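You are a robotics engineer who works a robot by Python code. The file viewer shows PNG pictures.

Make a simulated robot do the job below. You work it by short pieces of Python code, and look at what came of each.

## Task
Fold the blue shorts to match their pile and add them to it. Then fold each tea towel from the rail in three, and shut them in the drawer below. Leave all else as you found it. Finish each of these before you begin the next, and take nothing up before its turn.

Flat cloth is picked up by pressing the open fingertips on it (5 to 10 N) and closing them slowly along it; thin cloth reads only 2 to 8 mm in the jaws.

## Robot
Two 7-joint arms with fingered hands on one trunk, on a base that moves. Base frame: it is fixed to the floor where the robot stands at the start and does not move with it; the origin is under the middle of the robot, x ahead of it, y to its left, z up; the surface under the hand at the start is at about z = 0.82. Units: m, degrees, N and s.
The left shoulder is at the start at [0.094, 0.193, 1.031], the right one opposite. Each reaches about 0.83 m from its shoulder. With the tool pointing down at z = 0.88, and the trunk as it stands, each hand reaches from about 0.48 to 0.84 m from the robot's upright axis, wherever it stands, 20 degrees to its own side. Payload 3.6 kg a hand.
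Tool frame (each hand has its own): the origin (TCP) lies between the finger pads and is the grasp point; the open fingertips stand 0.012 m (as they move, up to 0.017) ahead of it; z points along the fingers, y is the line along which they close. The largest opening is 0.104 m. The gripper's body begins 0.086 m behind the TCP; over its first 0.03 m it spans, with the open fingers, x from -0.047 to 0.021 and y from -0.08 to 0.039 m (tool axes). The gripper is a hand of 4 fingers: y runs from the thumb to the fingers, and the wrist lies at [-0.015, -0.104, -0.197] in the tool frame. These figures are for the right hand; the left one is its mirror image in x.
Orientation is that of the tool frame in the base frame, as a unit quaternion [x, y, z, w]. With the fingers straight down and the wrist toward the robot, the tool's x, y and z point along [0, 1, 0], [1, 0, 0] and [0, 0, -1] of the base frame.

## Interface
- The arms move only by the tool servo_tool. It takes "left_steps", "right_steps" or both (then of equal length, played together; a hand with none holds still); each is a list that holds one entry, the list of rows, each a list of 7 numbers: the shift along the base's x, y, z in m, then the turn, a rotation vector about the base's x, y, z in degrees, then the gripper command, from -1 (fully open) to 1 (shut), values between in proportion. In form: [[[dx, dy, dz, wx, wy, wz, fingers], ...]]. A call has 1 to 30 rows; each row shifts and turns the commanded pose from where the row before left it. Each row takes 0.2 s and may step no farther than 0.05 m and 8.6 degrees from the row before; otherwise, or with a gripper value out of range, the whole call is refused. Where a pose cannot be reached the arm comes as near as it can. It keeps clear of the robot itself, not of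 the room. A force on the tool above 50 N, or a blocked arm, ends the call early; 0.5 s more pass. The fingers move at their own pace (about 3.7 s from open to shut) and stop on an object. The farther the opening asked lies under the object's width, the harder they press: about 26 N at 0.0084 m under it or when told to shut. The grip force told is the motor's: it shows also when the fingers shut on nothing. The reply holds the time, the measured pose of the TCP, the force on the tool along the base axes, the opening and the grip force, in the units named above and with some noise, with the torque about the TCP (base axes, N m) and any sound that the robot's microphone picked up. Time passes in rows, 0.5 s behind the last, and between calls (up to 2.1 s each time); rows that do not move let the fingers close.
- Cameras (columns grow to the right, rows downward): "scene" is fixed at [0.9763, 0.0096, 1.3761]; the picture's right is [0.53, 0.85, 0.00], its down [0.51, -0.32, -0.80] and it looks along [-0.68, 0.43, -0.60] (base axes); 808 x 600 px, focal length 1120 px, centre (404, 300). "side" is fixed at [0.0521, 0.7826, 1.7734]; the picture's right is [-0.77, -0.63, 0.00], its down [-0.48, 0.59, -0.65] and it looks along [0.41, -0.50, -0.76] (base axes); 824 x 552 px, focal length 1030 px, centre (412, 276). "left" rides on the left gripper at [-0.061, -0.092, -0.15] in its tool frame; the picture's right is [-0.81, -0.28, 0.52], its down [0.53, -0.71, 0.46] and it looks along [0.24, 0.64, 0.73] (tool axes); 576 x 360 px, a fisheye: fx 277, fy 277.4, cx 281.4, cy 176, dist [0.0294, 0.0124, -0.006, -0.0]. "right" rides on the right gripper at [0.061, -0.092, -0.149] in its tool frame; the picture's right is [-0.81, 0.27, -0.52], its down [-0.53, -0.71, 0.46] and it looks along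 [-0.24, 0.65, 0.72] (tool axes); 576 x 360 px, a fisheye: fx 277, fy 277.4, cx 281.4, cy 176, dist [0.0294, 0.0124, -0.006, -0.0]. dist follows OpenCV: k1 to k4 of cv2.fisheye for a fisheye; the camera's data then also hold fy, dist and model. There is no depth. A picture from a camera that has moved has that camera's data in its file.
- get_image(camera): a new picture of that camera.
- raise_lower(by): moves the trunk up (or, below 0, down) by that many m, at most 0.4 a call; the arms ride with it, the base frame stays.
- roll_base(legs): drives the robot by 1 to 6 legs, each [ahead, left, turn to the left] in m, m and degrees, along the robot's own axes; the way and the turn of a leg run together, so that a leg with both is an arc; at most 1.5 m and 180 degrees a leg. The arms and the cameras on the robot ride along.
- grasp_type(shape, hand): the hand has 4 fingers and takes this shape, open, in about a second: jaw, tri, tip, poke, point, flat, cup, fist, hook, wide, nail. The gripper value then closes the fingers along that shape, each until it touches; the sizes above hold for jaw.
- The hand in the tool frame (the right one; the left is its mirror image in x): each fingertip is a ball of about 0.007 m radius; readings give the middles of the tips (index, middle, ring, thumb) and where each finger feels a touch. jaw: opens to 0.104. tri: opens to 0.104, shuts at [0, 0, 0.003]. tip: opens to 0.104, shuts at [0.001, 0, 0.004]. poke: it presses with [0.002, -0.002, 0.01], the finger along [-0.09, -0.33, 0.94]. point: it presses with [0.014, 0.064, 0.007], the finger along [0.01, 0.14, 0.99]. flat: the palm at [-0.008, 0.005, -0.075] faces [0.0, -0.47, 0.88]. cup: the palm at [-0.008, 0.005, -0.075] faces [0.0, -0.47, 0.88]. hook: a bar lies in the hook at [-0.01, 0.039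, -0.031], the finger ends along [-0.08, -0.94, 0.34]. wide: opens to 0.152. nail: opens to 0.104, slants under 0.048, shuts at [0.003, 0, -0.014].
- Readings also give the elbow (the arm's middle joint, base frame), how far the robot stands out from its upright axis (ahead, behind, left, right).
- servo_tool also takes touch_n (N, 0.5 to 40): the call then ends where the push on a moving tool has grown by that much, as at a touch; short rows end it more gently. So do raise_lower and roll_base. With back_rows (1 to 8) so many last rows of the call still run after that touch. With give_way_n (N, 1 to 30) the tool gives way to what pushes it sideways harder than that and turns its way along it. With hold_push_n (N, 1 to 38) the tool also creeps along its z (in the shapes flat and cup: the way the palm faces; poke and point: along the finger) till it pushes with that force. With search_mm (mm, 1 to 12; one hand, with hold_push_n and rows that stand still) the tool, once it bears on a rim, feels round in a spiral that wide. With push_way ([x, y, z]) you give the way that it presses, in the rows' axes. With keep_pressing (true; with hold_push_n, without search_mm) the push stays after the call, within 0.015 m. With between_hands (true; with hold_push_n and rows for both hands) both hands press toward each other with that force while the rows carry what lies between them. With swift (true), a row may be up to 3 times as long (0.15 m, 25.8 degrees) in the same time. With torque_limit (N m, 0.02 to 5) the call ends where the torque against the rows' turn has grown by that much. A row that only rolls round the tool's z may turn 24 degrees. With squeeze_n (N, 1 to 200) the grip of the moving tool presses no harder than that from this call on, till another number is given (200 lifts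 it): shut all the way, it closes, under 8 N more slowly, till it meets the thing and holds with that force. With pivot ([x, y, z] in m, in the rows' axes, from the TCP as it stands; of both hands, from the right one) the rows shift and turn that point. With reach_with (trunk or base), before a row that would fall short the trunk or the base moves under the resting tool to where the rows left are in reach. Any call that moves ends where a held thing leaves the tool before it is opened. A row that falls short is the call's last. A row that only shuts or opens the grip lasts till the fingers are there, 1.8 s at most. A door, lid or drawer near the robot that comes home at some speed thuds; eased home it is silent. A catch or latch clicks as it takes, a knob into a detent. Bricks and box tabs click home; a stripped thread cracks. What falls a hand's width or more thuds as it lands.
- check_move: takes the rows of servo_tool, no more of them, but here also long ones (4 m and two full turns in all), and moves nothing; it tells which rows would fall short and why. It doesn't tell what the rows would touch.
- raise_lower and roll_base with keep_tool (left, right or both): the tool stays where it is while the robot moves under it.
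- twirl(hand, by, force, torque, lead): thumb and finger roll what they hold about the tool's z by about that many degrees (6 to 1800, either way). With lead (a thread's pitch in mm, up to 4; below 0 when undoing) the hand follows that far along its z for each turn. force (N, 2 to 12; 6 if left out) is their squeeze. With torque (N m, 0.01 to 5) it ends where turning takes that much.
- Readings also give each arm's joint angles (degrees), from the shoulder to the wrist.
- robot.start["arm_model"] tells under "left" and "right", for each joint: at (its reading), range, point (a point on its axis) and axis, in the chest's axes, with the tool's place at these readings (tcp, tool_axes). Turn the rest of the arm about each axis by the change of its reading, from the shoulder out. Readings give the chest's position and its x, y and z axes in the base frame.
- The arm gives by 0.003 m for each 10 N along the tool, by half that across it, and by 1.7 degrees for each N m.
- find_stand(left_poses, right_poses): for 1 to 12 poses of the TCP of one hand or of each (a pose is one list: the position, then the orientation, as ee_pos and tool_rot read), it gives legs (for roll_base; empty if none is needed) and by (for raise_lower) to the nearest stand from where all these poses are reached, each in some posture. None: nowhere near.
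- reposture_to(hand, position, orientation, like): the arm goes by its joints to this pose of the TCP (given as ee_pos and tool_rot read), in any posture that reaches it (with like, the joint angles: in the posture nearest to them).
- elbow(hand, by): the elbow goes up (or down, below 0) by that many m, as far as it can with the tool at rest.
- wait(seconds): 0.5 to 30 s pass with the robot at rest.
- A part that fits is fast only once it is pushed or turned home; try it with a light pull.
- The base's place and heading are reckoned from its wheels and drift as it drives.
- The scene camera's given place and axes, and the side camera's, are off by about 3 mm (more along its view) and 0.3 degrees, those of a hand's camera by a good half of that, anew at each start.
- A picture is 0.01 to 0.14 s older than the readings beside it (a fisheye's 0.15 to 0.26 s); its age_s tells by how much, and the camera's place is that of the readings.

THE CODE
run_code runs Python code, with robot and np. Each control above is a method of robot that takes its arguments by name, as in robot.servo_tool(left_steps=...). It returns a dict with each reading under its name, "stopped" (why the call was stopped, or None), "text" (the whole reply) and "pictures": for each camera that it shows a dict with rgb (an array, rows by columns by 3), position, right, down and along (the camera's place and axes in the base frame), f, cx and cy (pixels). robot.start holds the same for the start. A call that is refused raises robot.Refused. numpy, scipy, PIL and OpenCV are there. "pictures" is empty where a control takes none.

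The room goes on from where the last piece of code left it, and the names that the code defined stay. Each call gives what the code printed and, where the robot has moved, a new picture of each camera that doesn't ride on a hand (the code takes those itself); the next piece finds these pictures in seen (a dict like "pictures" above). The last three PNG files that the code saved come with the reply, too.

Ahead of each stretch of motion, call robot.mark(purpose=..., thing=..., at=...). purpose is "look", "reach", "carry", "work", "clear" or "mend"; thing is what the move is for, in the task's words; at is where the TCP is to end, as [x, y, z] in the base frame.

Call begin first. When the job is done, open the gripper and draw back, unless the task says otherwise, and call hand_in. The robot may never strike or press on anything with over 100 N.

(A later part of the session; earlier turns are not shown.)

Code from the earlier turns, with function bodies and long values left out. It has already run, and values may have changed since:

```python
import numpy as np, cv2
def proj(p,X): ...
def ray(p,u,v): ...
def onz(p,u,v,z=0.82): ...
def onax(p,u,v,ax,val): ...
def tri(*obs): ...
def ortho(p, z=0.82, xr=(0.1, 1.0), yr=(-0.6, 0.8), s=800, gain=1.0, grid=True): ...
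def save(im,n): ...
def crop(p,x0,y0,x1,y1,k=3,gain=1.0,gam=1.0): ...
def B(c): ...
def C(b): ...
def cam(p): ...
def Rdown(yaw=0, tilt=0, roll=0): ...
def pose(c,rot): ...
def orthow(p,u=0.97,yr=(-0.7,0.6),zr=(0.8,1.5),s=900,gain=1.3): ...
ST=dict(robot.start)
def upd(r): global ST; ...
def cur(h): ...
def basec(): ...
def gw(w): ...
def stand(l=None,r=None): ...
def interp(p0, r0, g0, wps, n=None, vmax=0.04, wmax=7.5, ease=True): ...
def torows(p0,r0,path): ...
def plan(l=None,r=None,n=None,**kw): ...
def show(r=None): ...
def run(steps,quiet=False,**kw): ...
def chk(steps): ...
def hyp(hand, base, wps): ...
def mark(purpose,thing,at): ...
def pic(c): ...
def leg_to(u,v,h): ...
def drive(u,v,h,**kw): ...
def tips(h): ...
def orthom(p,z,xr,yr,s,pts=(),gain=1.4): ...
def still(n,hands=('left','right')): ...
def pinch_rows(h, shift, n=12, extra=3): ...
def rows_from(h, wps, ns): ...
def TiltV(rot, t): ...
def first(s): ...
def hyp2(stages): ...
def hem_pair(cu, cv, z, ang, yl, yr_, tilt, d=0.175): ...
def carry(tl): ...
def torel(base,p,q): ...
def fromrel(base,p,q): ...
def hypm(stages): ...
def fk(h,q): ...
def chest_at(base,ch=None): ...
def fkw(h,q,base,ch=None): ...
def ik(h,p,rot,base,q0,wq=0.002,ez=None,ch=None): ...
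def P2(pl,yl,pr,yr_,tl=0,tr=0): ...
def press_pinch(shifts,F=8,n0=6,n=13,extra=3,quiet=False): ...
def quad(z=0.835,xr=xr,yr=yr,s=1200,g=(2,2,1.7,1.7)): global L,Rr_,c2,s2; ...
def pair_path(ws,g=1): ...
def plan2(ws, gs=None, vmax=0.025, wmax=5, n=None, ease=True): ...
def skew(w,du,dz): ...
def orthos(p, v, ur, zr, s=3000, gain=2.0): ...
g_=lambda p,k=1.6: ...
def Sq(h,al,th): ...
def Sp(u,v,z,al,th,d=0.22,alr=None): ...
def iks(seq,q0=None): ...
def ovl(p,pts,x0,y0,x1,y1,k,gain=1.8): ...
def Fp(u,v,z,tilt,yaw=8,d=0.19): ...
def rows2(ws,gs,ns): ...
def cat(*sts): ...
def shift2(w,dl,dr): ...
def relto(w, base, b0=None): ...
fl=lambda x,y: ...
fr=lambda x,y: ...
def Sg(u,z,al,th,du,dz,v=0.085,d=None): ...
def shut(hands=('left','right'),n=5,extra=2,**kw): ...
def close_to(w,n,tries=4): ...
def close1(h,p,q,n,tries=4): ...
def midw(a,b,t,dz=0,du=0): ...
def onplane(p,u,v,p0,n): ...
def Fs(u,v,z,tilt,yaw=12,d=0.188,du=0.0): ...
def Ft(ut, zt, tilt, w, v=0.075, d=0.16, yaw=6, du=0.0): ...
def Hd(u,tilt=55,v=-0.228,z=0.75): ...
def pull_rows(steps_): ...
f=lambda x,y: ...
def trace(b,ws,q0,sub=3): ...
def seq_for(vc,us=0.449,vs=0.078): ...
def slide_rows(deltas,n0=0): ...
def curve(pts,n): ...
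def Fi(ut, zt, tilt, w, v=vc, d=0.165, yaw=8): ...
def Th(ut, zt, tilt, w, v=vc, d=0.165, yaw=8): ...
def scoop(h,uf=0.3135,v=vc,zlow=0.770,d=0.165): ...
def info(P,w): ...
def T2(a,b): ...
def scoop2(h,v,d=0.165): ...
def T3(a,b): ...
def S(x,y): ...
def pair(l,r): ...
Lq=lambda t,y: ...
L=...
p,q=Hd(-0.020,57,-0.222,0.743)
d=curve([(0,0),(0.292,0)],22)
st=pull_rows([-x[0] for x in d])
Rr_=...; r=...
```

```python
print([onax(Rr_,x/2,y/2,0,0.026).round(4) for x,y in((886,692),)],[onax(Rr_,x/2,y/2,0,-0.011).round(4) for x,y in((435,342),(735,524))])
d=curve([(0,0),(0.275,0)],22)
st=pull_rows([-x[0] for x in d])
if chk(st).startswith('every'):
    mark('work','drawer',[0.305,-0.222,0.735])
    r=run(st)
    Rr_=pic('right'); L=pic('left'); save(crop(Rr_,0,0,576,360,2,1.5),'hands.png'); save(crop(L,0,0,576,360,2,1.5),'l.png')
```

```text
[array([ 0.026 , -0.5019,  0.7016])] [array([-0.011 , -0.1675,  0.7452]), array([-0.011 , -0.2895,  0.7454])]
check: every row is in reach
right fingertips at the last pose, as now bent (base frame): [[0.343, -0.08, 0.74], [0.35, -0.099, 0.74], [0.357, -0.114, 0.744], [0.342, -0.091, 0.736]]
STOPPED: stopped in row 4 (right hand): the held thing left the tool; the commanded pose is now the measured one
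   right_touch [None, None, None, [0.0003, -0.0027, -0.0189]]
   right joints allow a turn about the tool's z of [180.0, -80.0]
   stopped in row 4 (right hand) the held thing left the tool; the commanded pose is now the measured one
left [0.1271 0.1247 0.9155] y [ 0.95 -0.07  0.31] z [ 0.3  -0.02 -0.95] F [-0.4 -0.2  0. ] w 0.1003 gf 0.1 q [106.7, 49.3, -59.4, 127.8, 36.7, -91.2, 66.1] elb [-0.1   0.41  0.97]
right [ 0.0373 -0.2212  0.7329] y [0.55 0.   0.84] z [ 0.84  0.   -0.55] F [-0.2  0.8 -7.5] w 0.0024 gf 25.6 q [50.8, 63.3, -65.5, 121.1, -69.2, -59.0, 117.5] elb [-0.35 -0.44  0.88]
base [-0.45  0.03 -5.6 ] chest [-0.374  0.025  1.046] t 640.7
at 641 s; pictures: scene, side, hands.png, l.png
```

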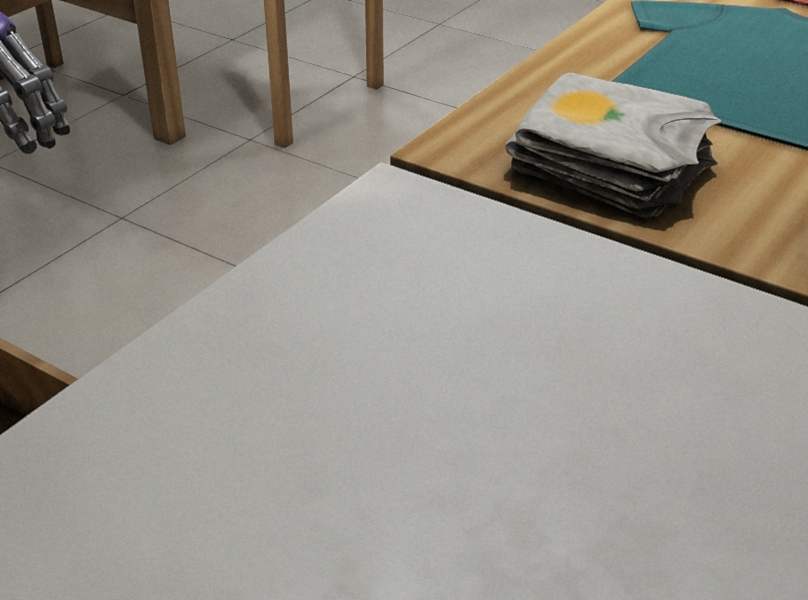

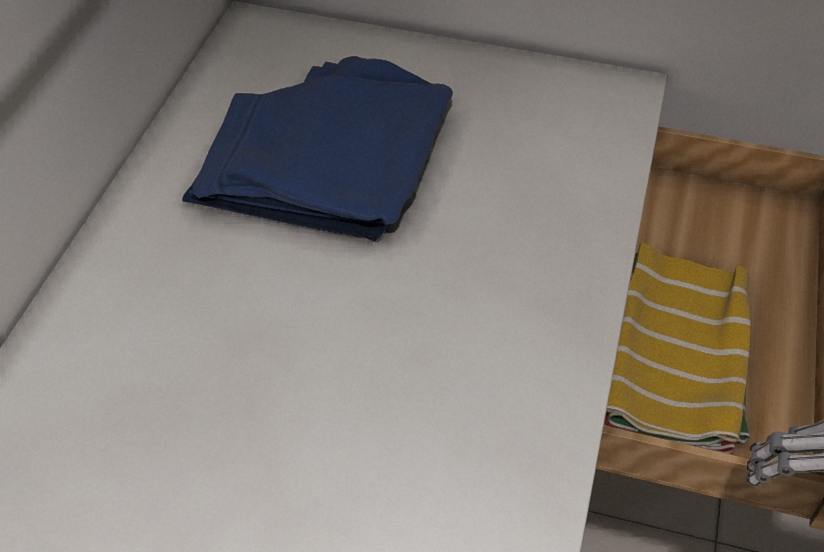

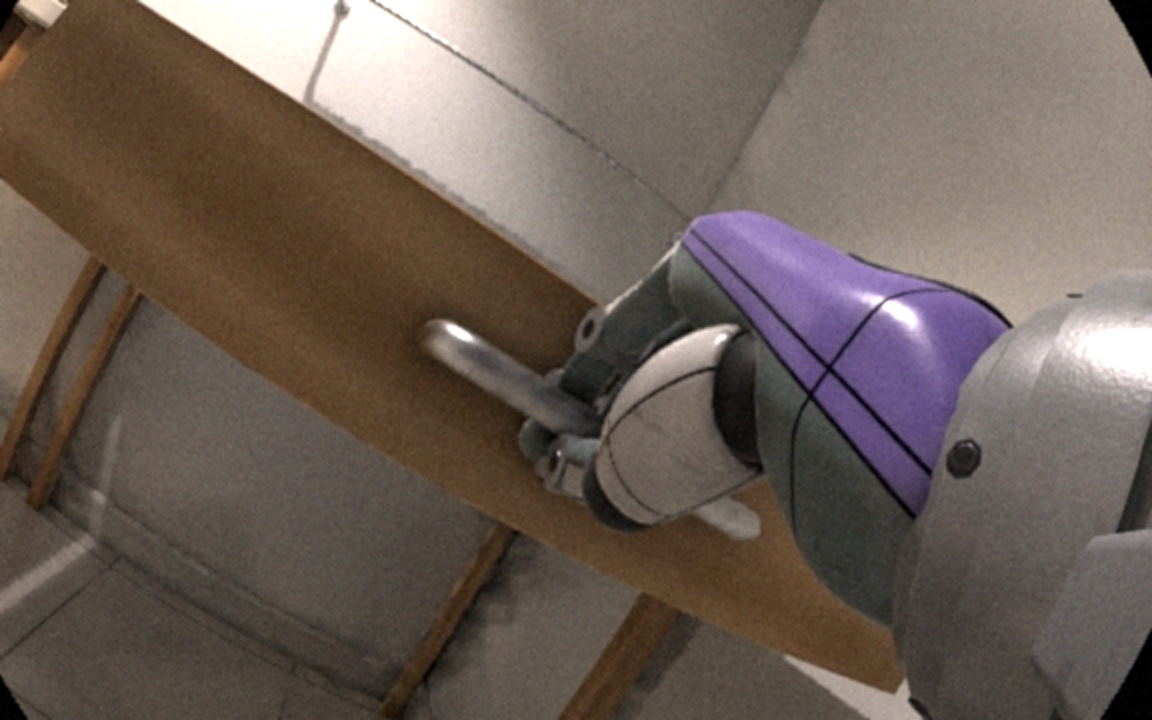

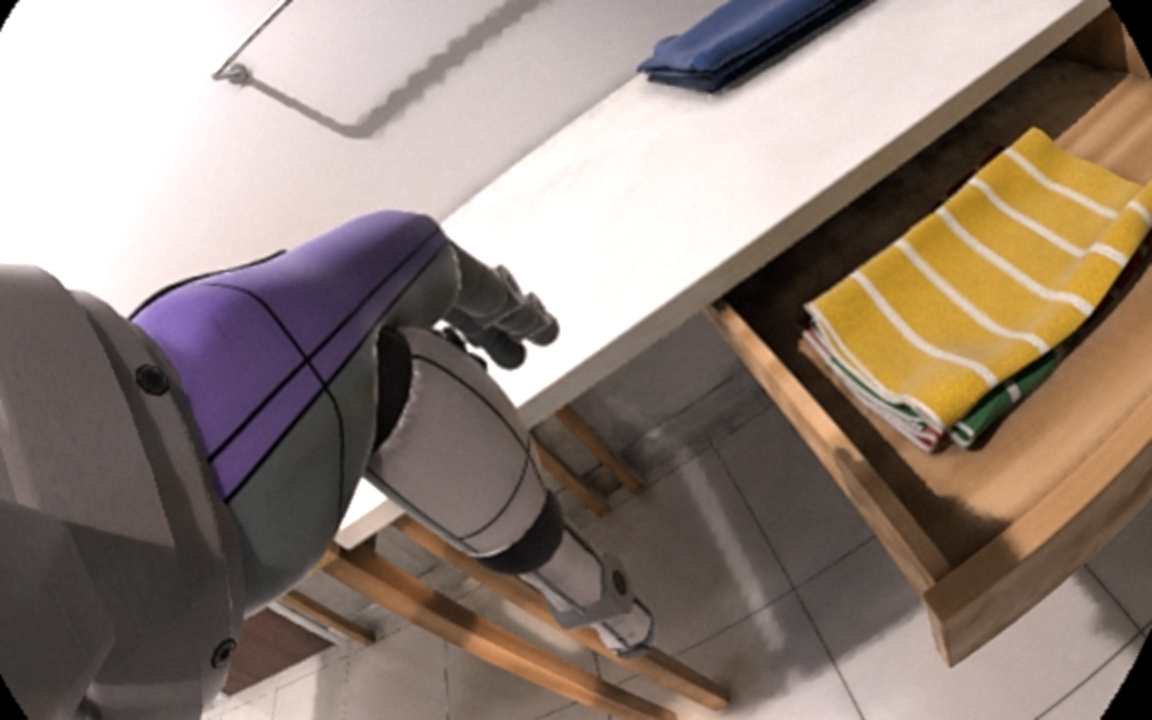

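```python
print(onz(L,925/2,598/2,0.791).round(4),onz(L,945/2,625/2,0.791).round(4))
d=curve([(0,0),(0.252,0)],20)
st=pull_rows([-x[0] for x in d])
if chk(st).startswith('every'):
    mark('work','drawer',[0.312,-0.222,0.733])
    r=run(st)
    Rr_=pic('right'); L=pic('left'); save(crop(Rr_,0,0,576,360,2,1.5),'hands.png'); save(crop(L,0,0,576,360,2,1.5),'l.png')
```

```text
[0.0698 0.0466 0.791 ] [0.0551 0.046  0.791 ]
check: every row is in reach
right fingertips at the last pose, as now bent (base frame): [[0.356, -0.077, 0.738], [0.361, -0.094, 0.737], [0.364, -0.11, 0.737], [0.354, -0.086, 0.734]]
   right_touch [[0.0051, 0.0096, -0.0199], None, None, [-0.0024, -0.0016, -0.0207]]
   right joints allow a turn about the tool's z of [280.0, -100.0]
left [0.1274 0.1248 0.9153] y [ 0.95 -0.07  0.3 ] z [ 0.3  -0.02 -0.95] F [-0.8 -0.3  0.1] w 0.1003 gf 0.2 q [106.7, 49.3, -59.4, 127.8, 36.7, -91.2, 66.1] elb [-0.1   0.41  0.97]
right [ 0.2878 -0.2181  0.7308] y [0.55 0.   0.84] z [ 0.84  0.   -0.55] F [-2.2  4.6 -5.3] w 0.0024 gf 26.2 q [79.1, 32.1, -62.0, 68.6, -70.0, -31.0, 126.5] elb [-0.19 -0.33  0.84]
base [-0.45  0.03 -5.6 ] chest [-0.374  0.025  1.046] t 645.1
at 645 s; pictures: scene, side, hands.png, l.png
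```

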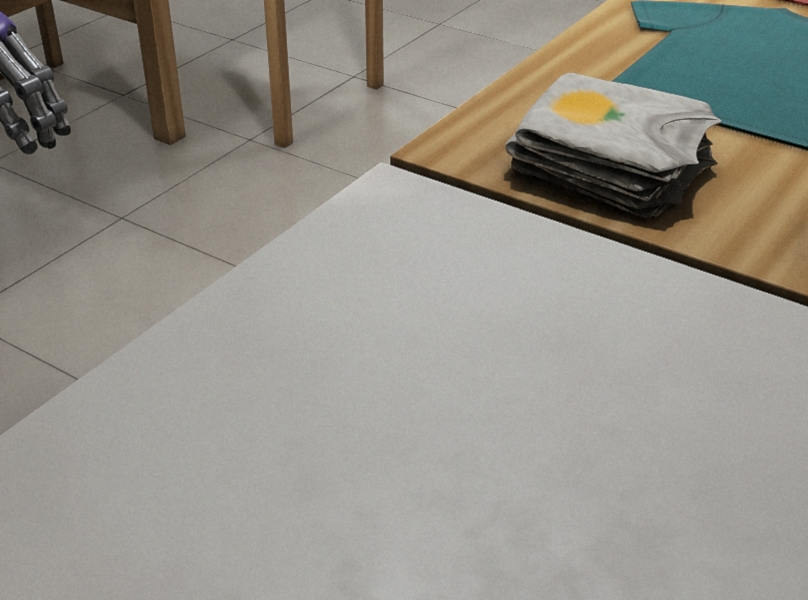

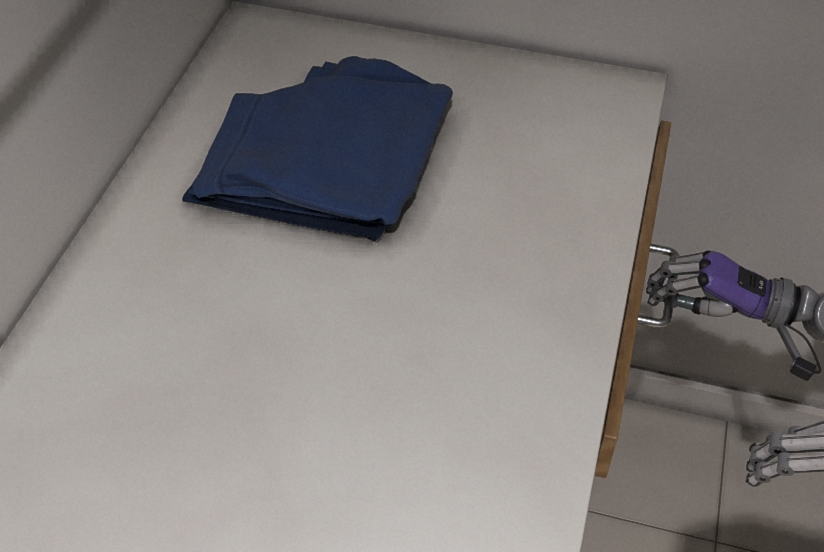

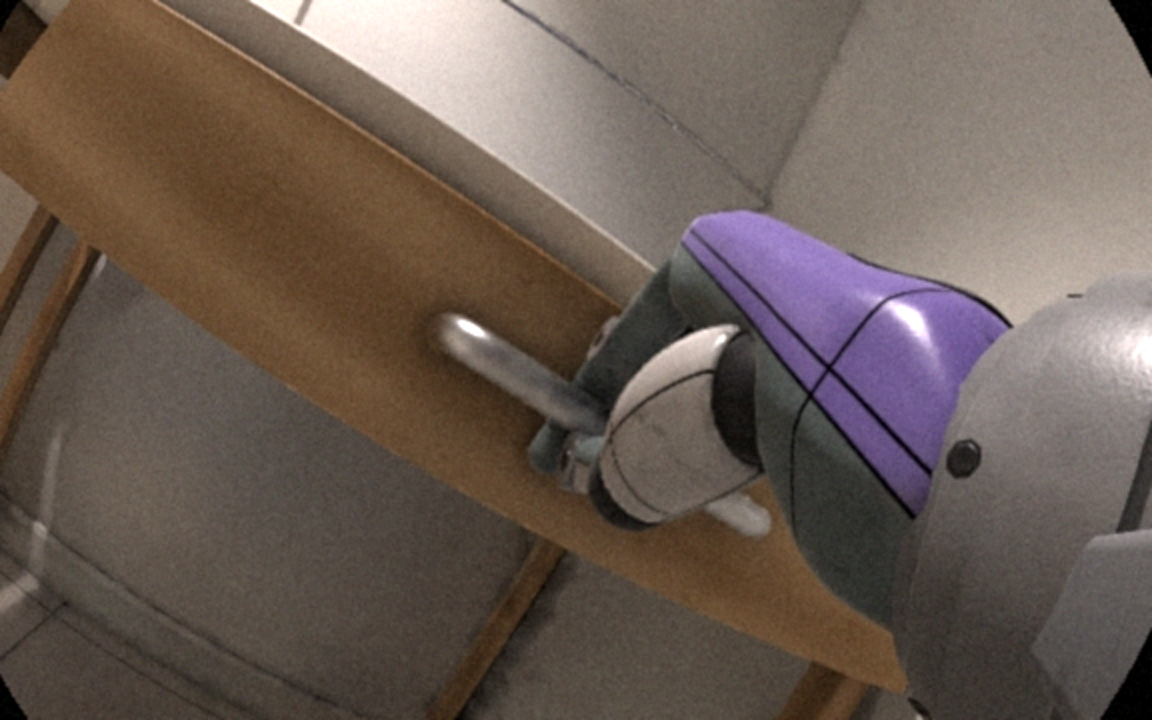

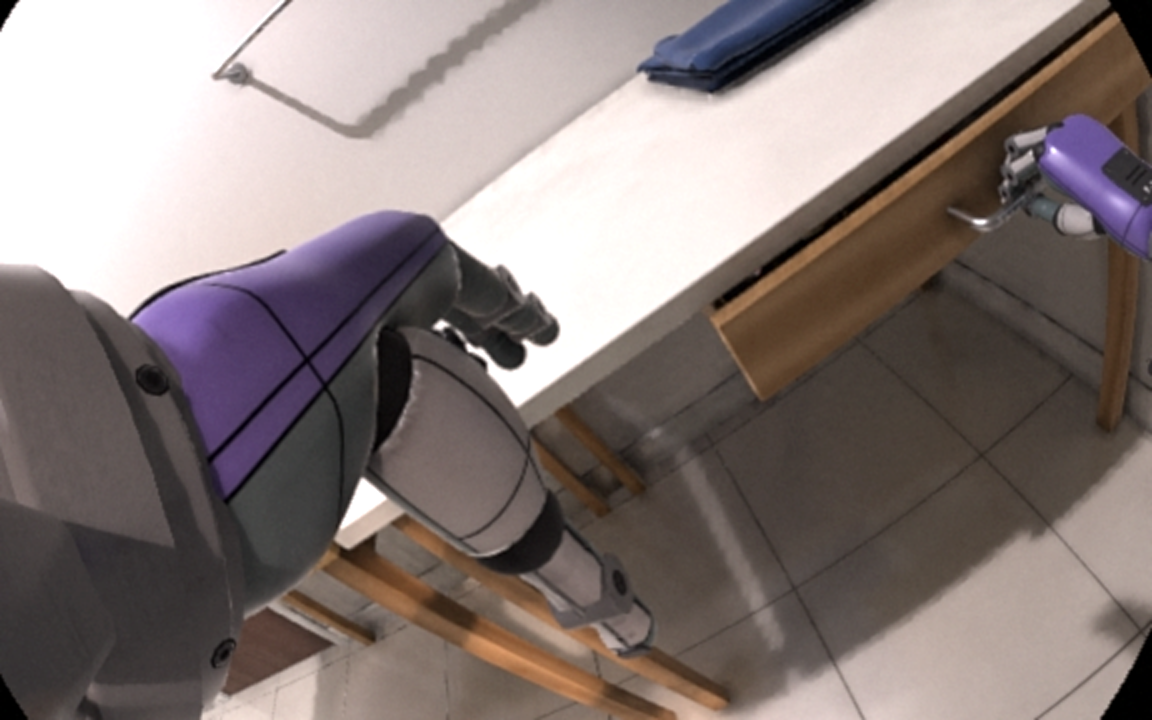

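```python
rows=[B(np.array([0.003,0.0001,0])).round(5).tolist()+[0,0,0,1.0] for i in range(13)]
mark('work','drawer',[0.312,-0.218,0.731])
r=run({'right_steps':[rows]},touch_n=9)
print(tips('right').round(4))
Rr_=pic('right'); L=pic('left'); s2=pic('side'); save(crop(Rr_,0,0,576,360,2,1.5),'hands.png'); save(crop(L,0,0,576,360,2,1.5),'l.png'); save(crop(s2,580,200,760,400,4,1.3),'z.png')
```

```text
STOPPED: stopped in row 13 (right hand): the force on the tool changed by as much as was asked; the commanded pose now lies on the row's line, as far along as the tool got
   right_touch [None, [-0.012, 0.0256, 0.0006], None, [-0.002, -0.003, -0.0249]]
   right joints allow a turn about the tool's z of [180.0, -50.0]
   heard click
   stopped in row 13 (right hand) the force on the tool changed by as much as was asked; the commanded pose now lies on the row's line, as far along as the tool got
left [0.1272 0.1246 0.9154] y [ 0.95 -0.07  0.3 ] z [ 0.3  -0.02 -0.95] F [-0.7 -0.5 -0.5] w 0.1003 gf 0.1 q [106.7, 49.3, -59.4, 127.8, 36.7, -91.2, 66.1] elb [-0.1   0.41  0.97]
right [ 0.3225 -0.2193  0.7292] y [0.54 0.   0.84] z [ 0.84  0.   -0.54] F [-1.7 -0.3 -0.9] w 0.0019 gf 25.8 q [84.1, 25.8, -63.4, 54.5, -80.6, -28.5, 138.8] elb [-0.16 -0.3   0.85]
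base [-0.45  0.03 -5.6 ] chest [-0.374  0.025  1.046] t 648.5
[[ 0.323  -0.2147  0.7285]
 [ 0.3283 -0.2304  0.7337]
 [ 0.3211 -0.2467  0.73  ]
 [ 0.3233 -0.2229  0.7331]]
at 648 s; pictures: scene, side, hands.png, l.png, z.png
```

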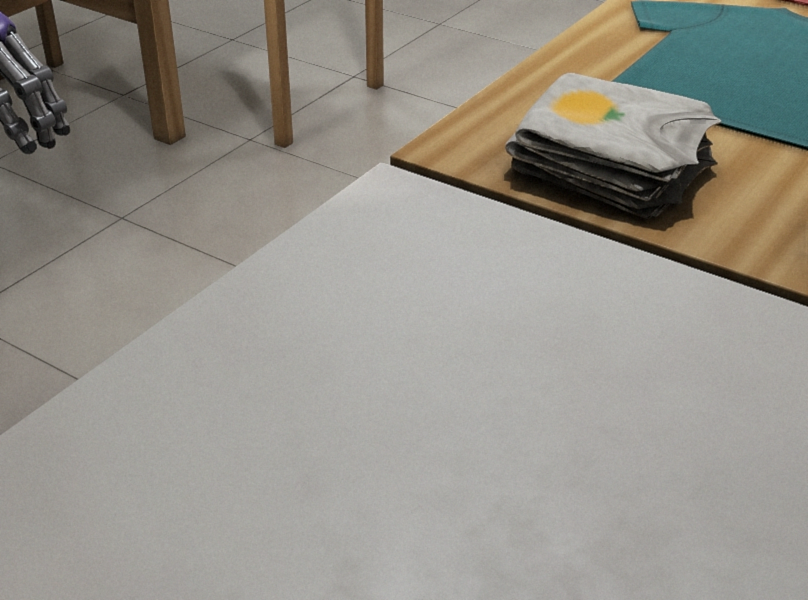

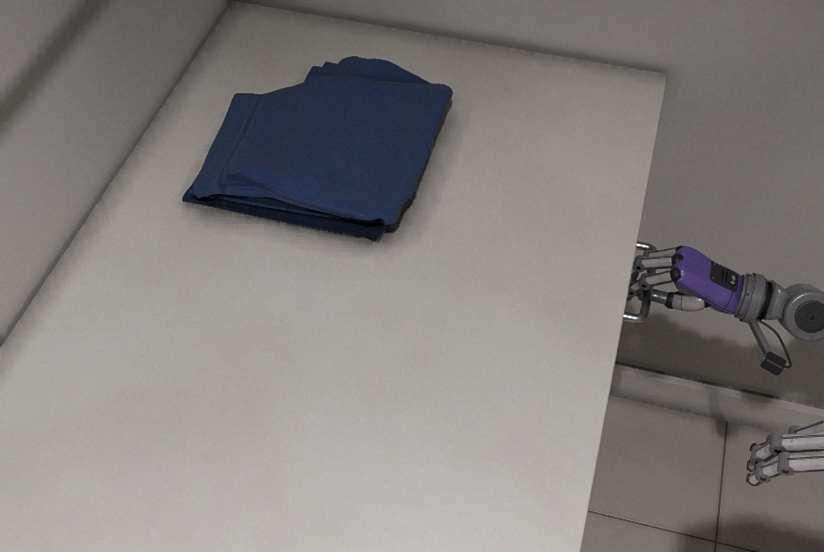

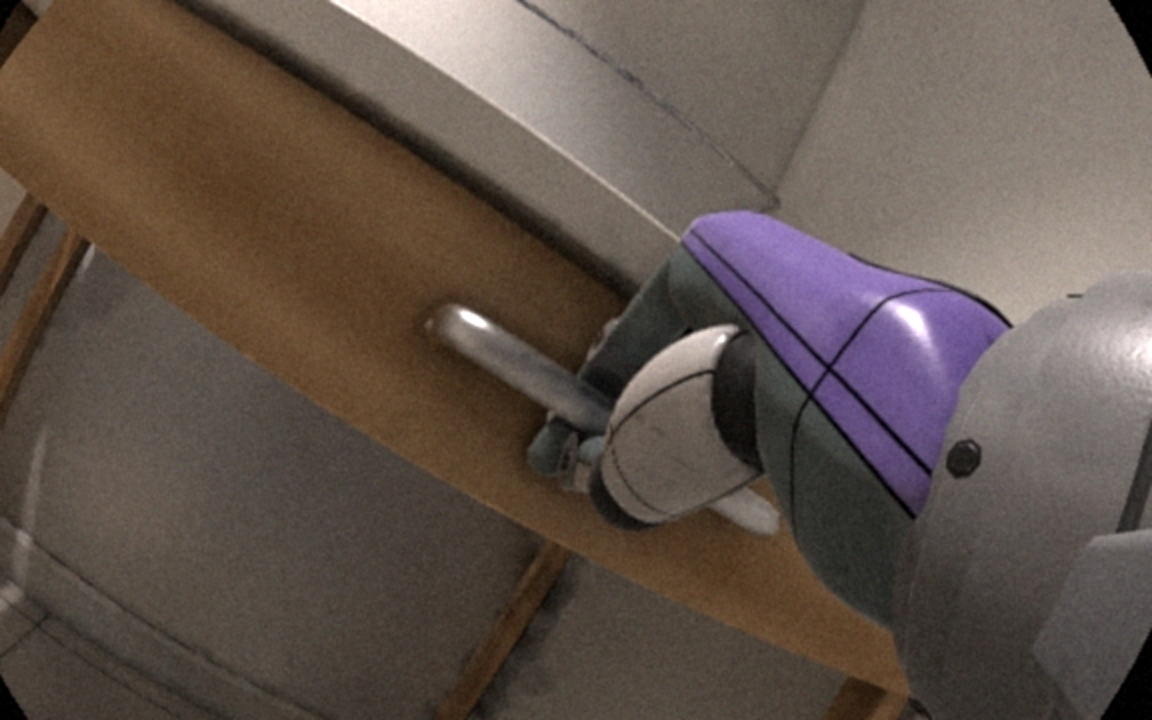

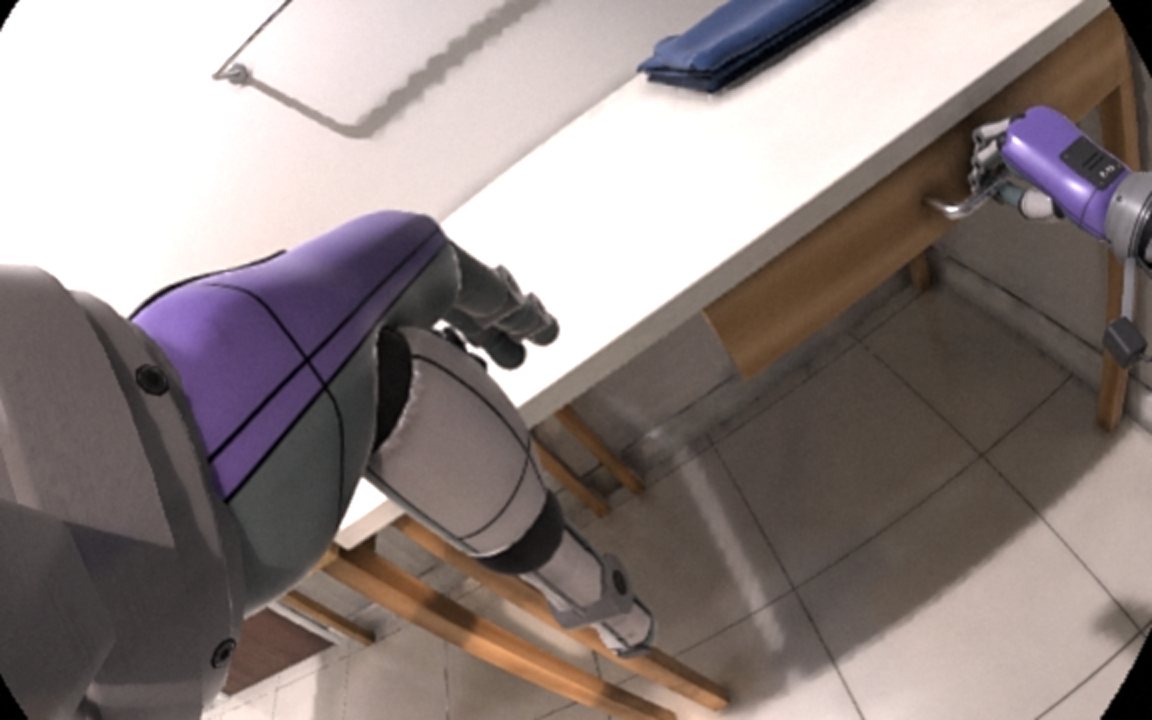

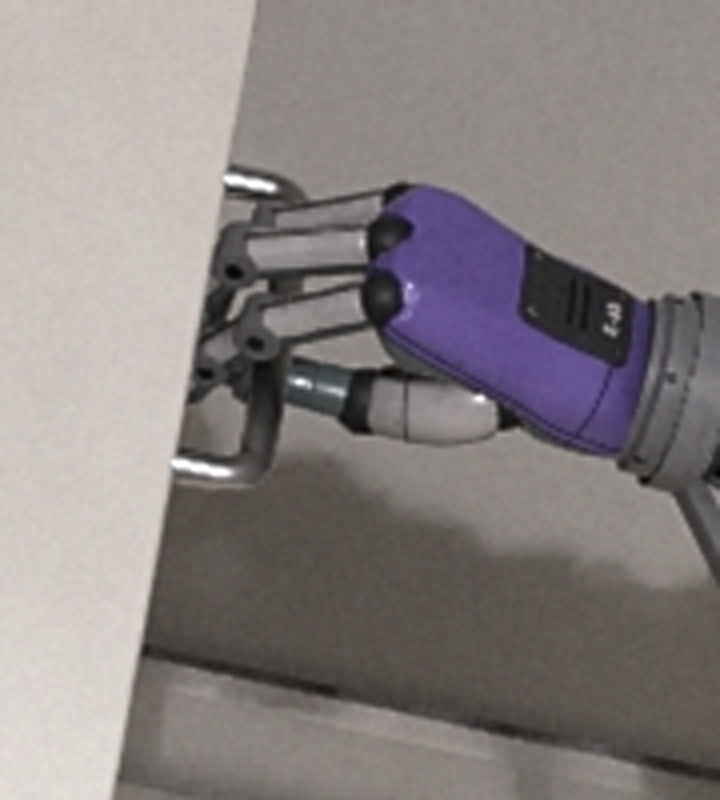

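```python
p0,q0=cur('right'); zt=q0.as_matrix()[:,2]; yt=q0.as_matrix()[:,1]
K=[(0.009,0.017,3),(0.018,0.028,2),(0.034,0.04,2),(0.06,0.051,2)]
wps=[(p0-zt*a+yt*0.002*min(1,a/0.018),q0,gw(w)) for a,w,n in K]; ns=[k[2] for k in K]
pe,qe=Hd(0.13,52,-0.225,0.85)
wps+=[(np.array([0.225,-0.221,0.795]),q0,gw(0.068)),(np.array([0.155,-0.224,0.836]),qe,gw(0.092)),(pe,qe,-1.0)]; ns+=[3,4,3]
st={'right_steps':rows_from('right',wps,ns)}
if chk(st).startswith('every'):
    mark('clear','drawer',pe)
    r=run(st)
Rr_=pic('right'); L=pic('left'); s2=pic('side'); c2=pic('scene')
s0=robot.start['pictures']['side']['rgb']; c0=robot.start['pictures']['scene']['rgb']
save(np.hstack([s0,s2['rgb']]),'cmp_side.png'); save(np.hstack([c0,c2['rgb']]),'cmp_scene.png')
save(np.hstack([crop(L,0,0,576,360,1.5,1.4),crop(Rr_,0,0,576,360,1.5,1.5)]),'hands.png')
```

```text
check: every row is in reach
right fingertips at the last pose, as now bent (base frame): [[0.209, -0.149, 0.85], [0.22, -0.161, 0.855], [0.22, -0.178, 0.851], [0.213, -0.156, 0.855]]
   right joints allow a turn about the tool's z of [150.0, -300.0]
left [0.1269 0.1249 0.9156] y [ 0.95 -0.07  0.31] z [ 0.3  -0.02 -0.95] F [-0.5 -0.3  0.7] w 0.1003 gf 0.0 q [106.8, 49.3, -59.3, 127.8, 36.8, -91.3, 66.1] elb [-0.1   0.41  0.97]
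right [ 0.1303 -0.2245  0.8511] y [ 0.62 -0.    0.78] z [ 0.78 -0.   -0.62] F [ 2.2  0.3 -1.2] w 0.102 gf 0.1 q [76.5, 63.8, -61.8, 125.2, -26.9, -51.2, 92.3] elb [-0.29 -0.45  0.92]
base [-0.45  0.03 -5.6 ] chest [-0.374  0.025  1.045] t 653.0
at 653 s; pictures: scene, side, cmp_side.png, cmp_scene.png, hands.png
```

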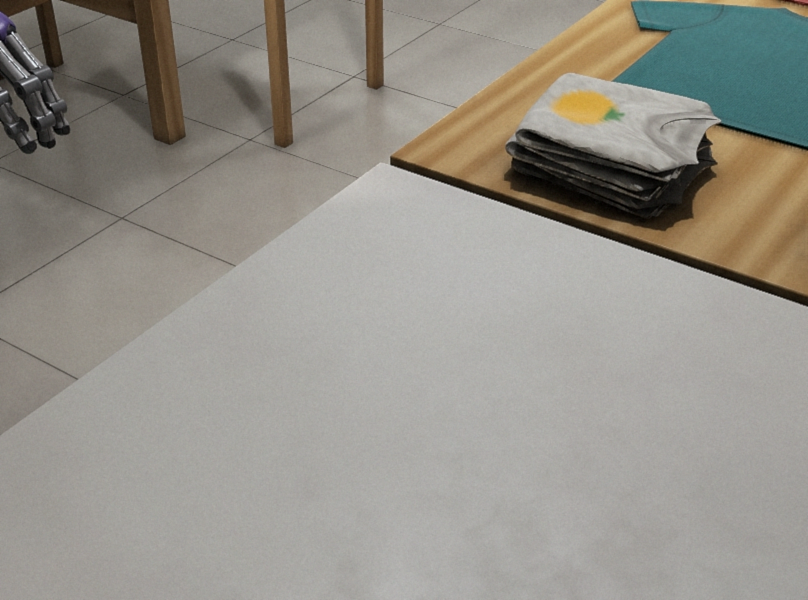

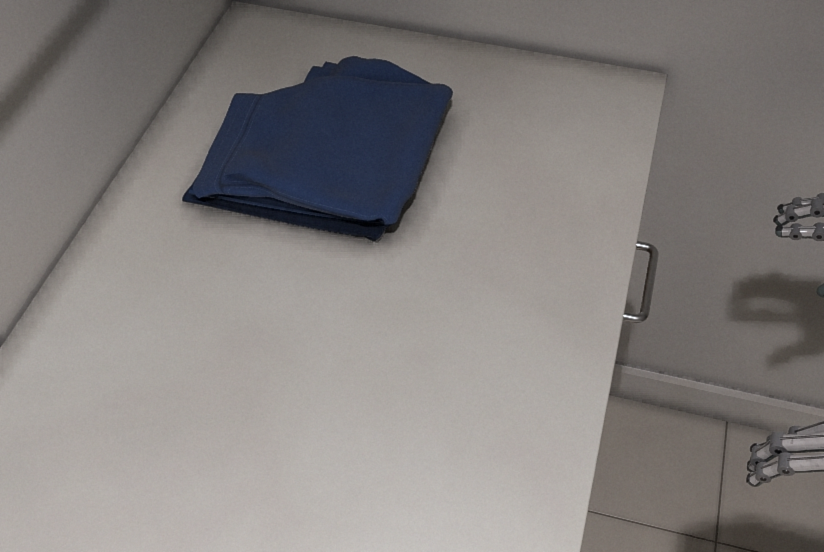

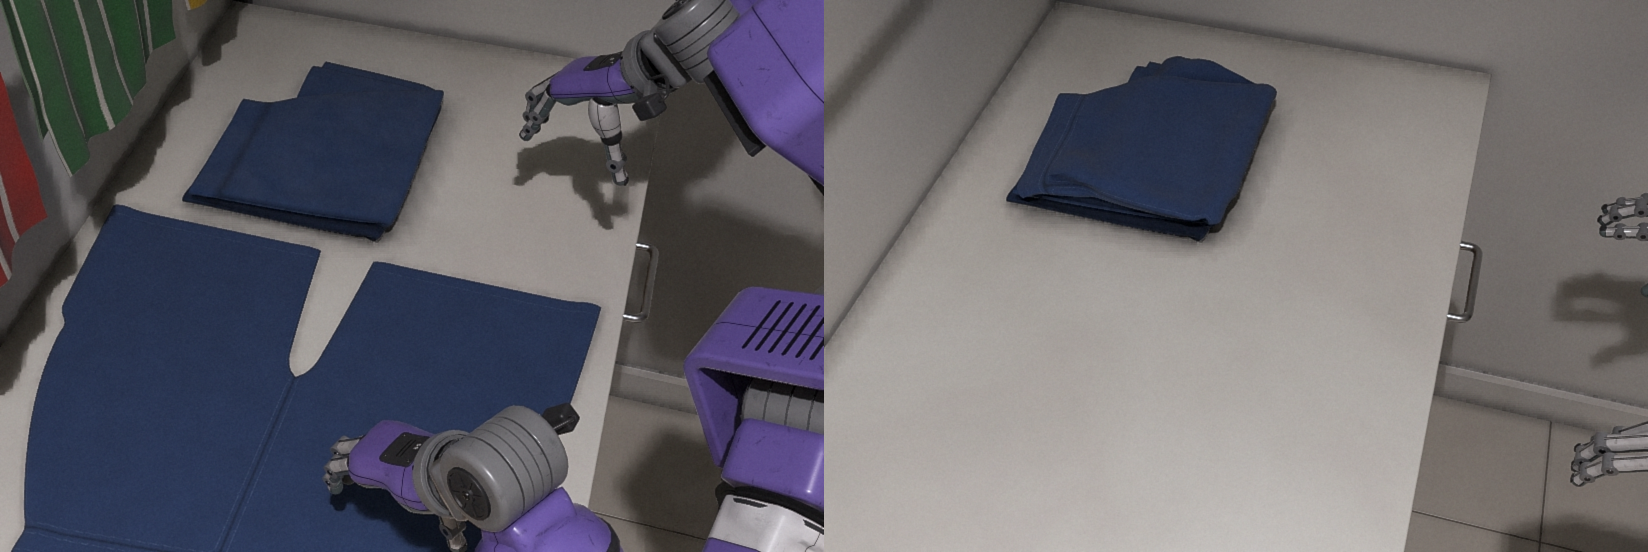

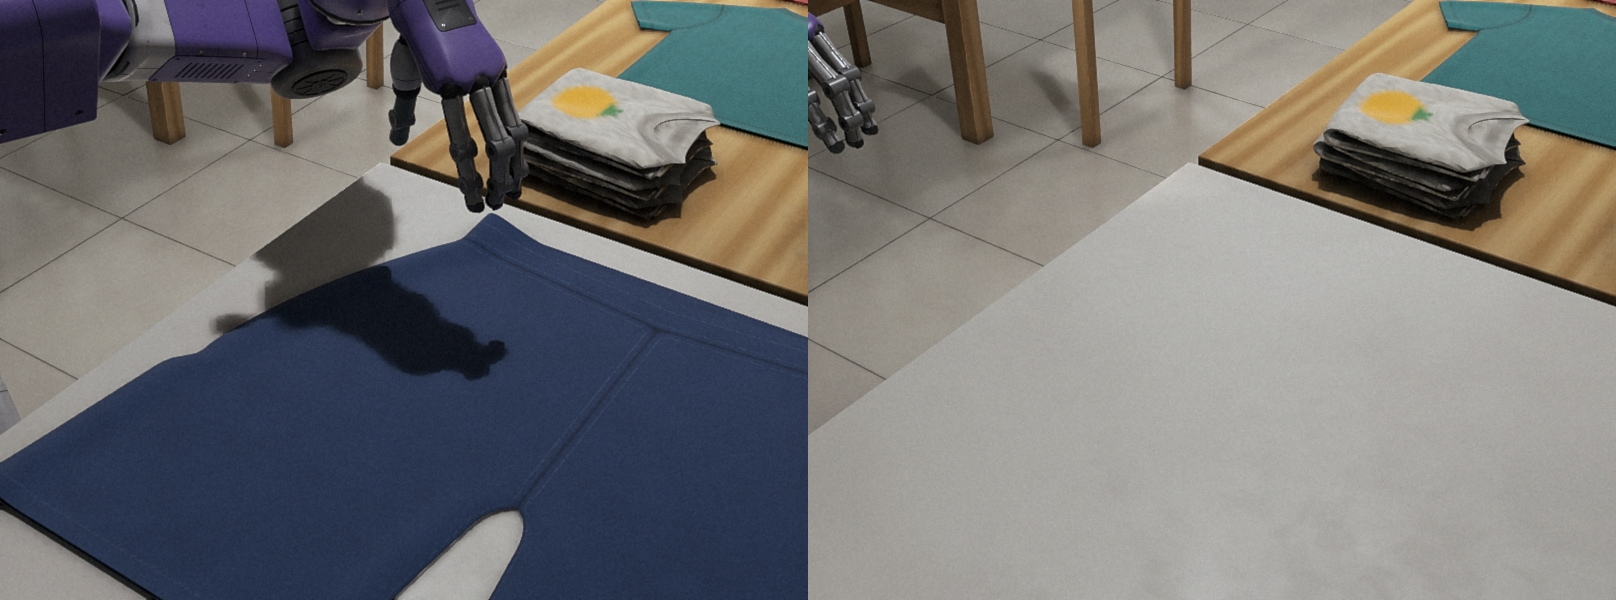

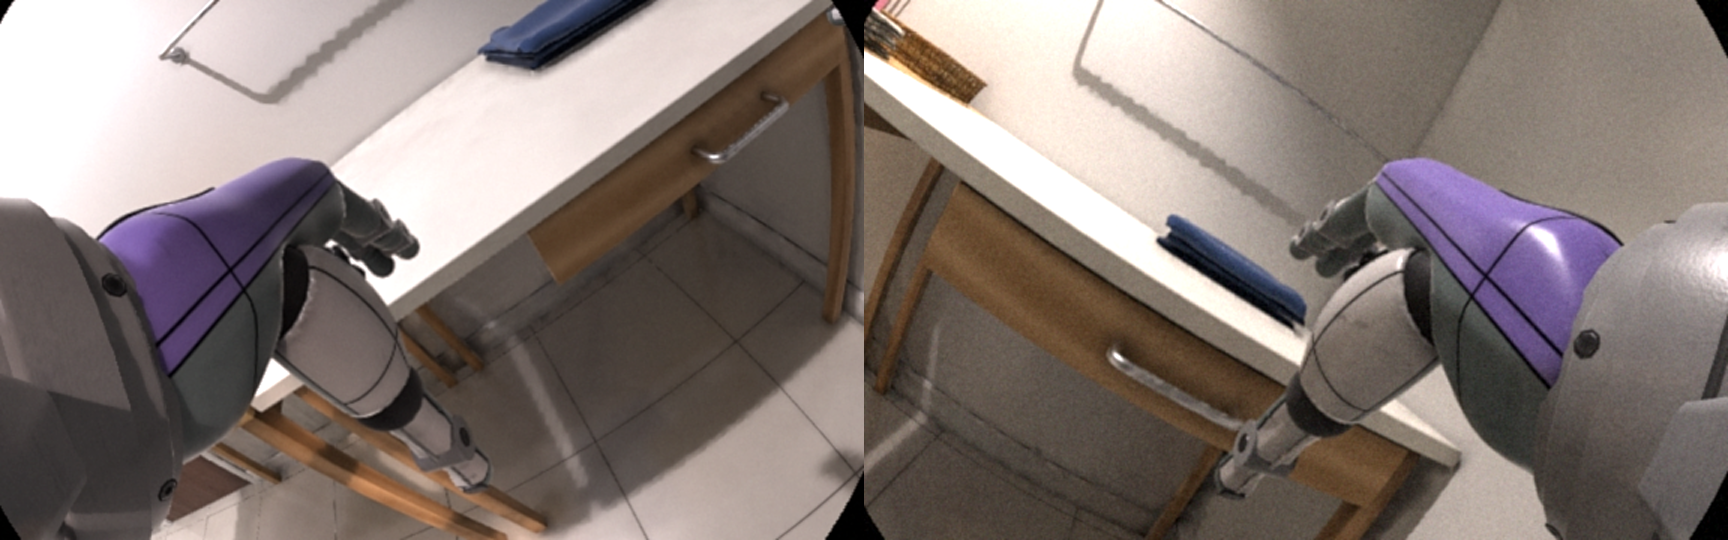

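```python
a=cv2.resize(s0[225:335,605:675],None,fx=7,fy=7,interpolation=cv2.INTER_CUBIC); b=cv2.resize(s2['rgb'][225:335,605:675],None,fx=7,fy=7,interpolation=cv2.INTER_CUBIC)
save(np.hstack([a,b]),'z.png')
for im in (s0,s2['rgb']):
    g=im.mean(2); print([g[y,640:662].round(0).astype(int).tolist() for y in (280,)])
```

```text
[[54, 55, 54, 54, 53, 45, 40, 54, 65, 69, 69, 68, 67, 69, 63, 50, 48, 49, 51, 52, 52, 52]]
[[107, 107, 106, 108, 109, 60, 41, 50, 64, 71, 69, 68, 67, 70, 90, 110, 107, 109, 109, 108, 110, 108]]
at 653 s; pictures: z.png
```

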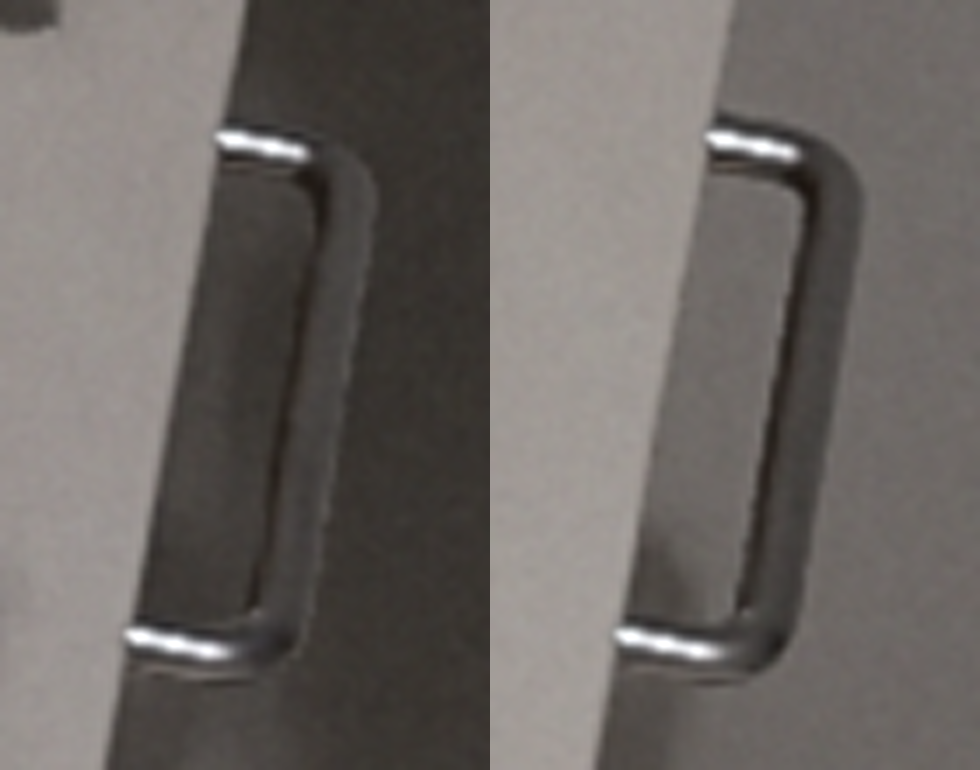

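Request:
hand_in()

```text
Handed in.
```

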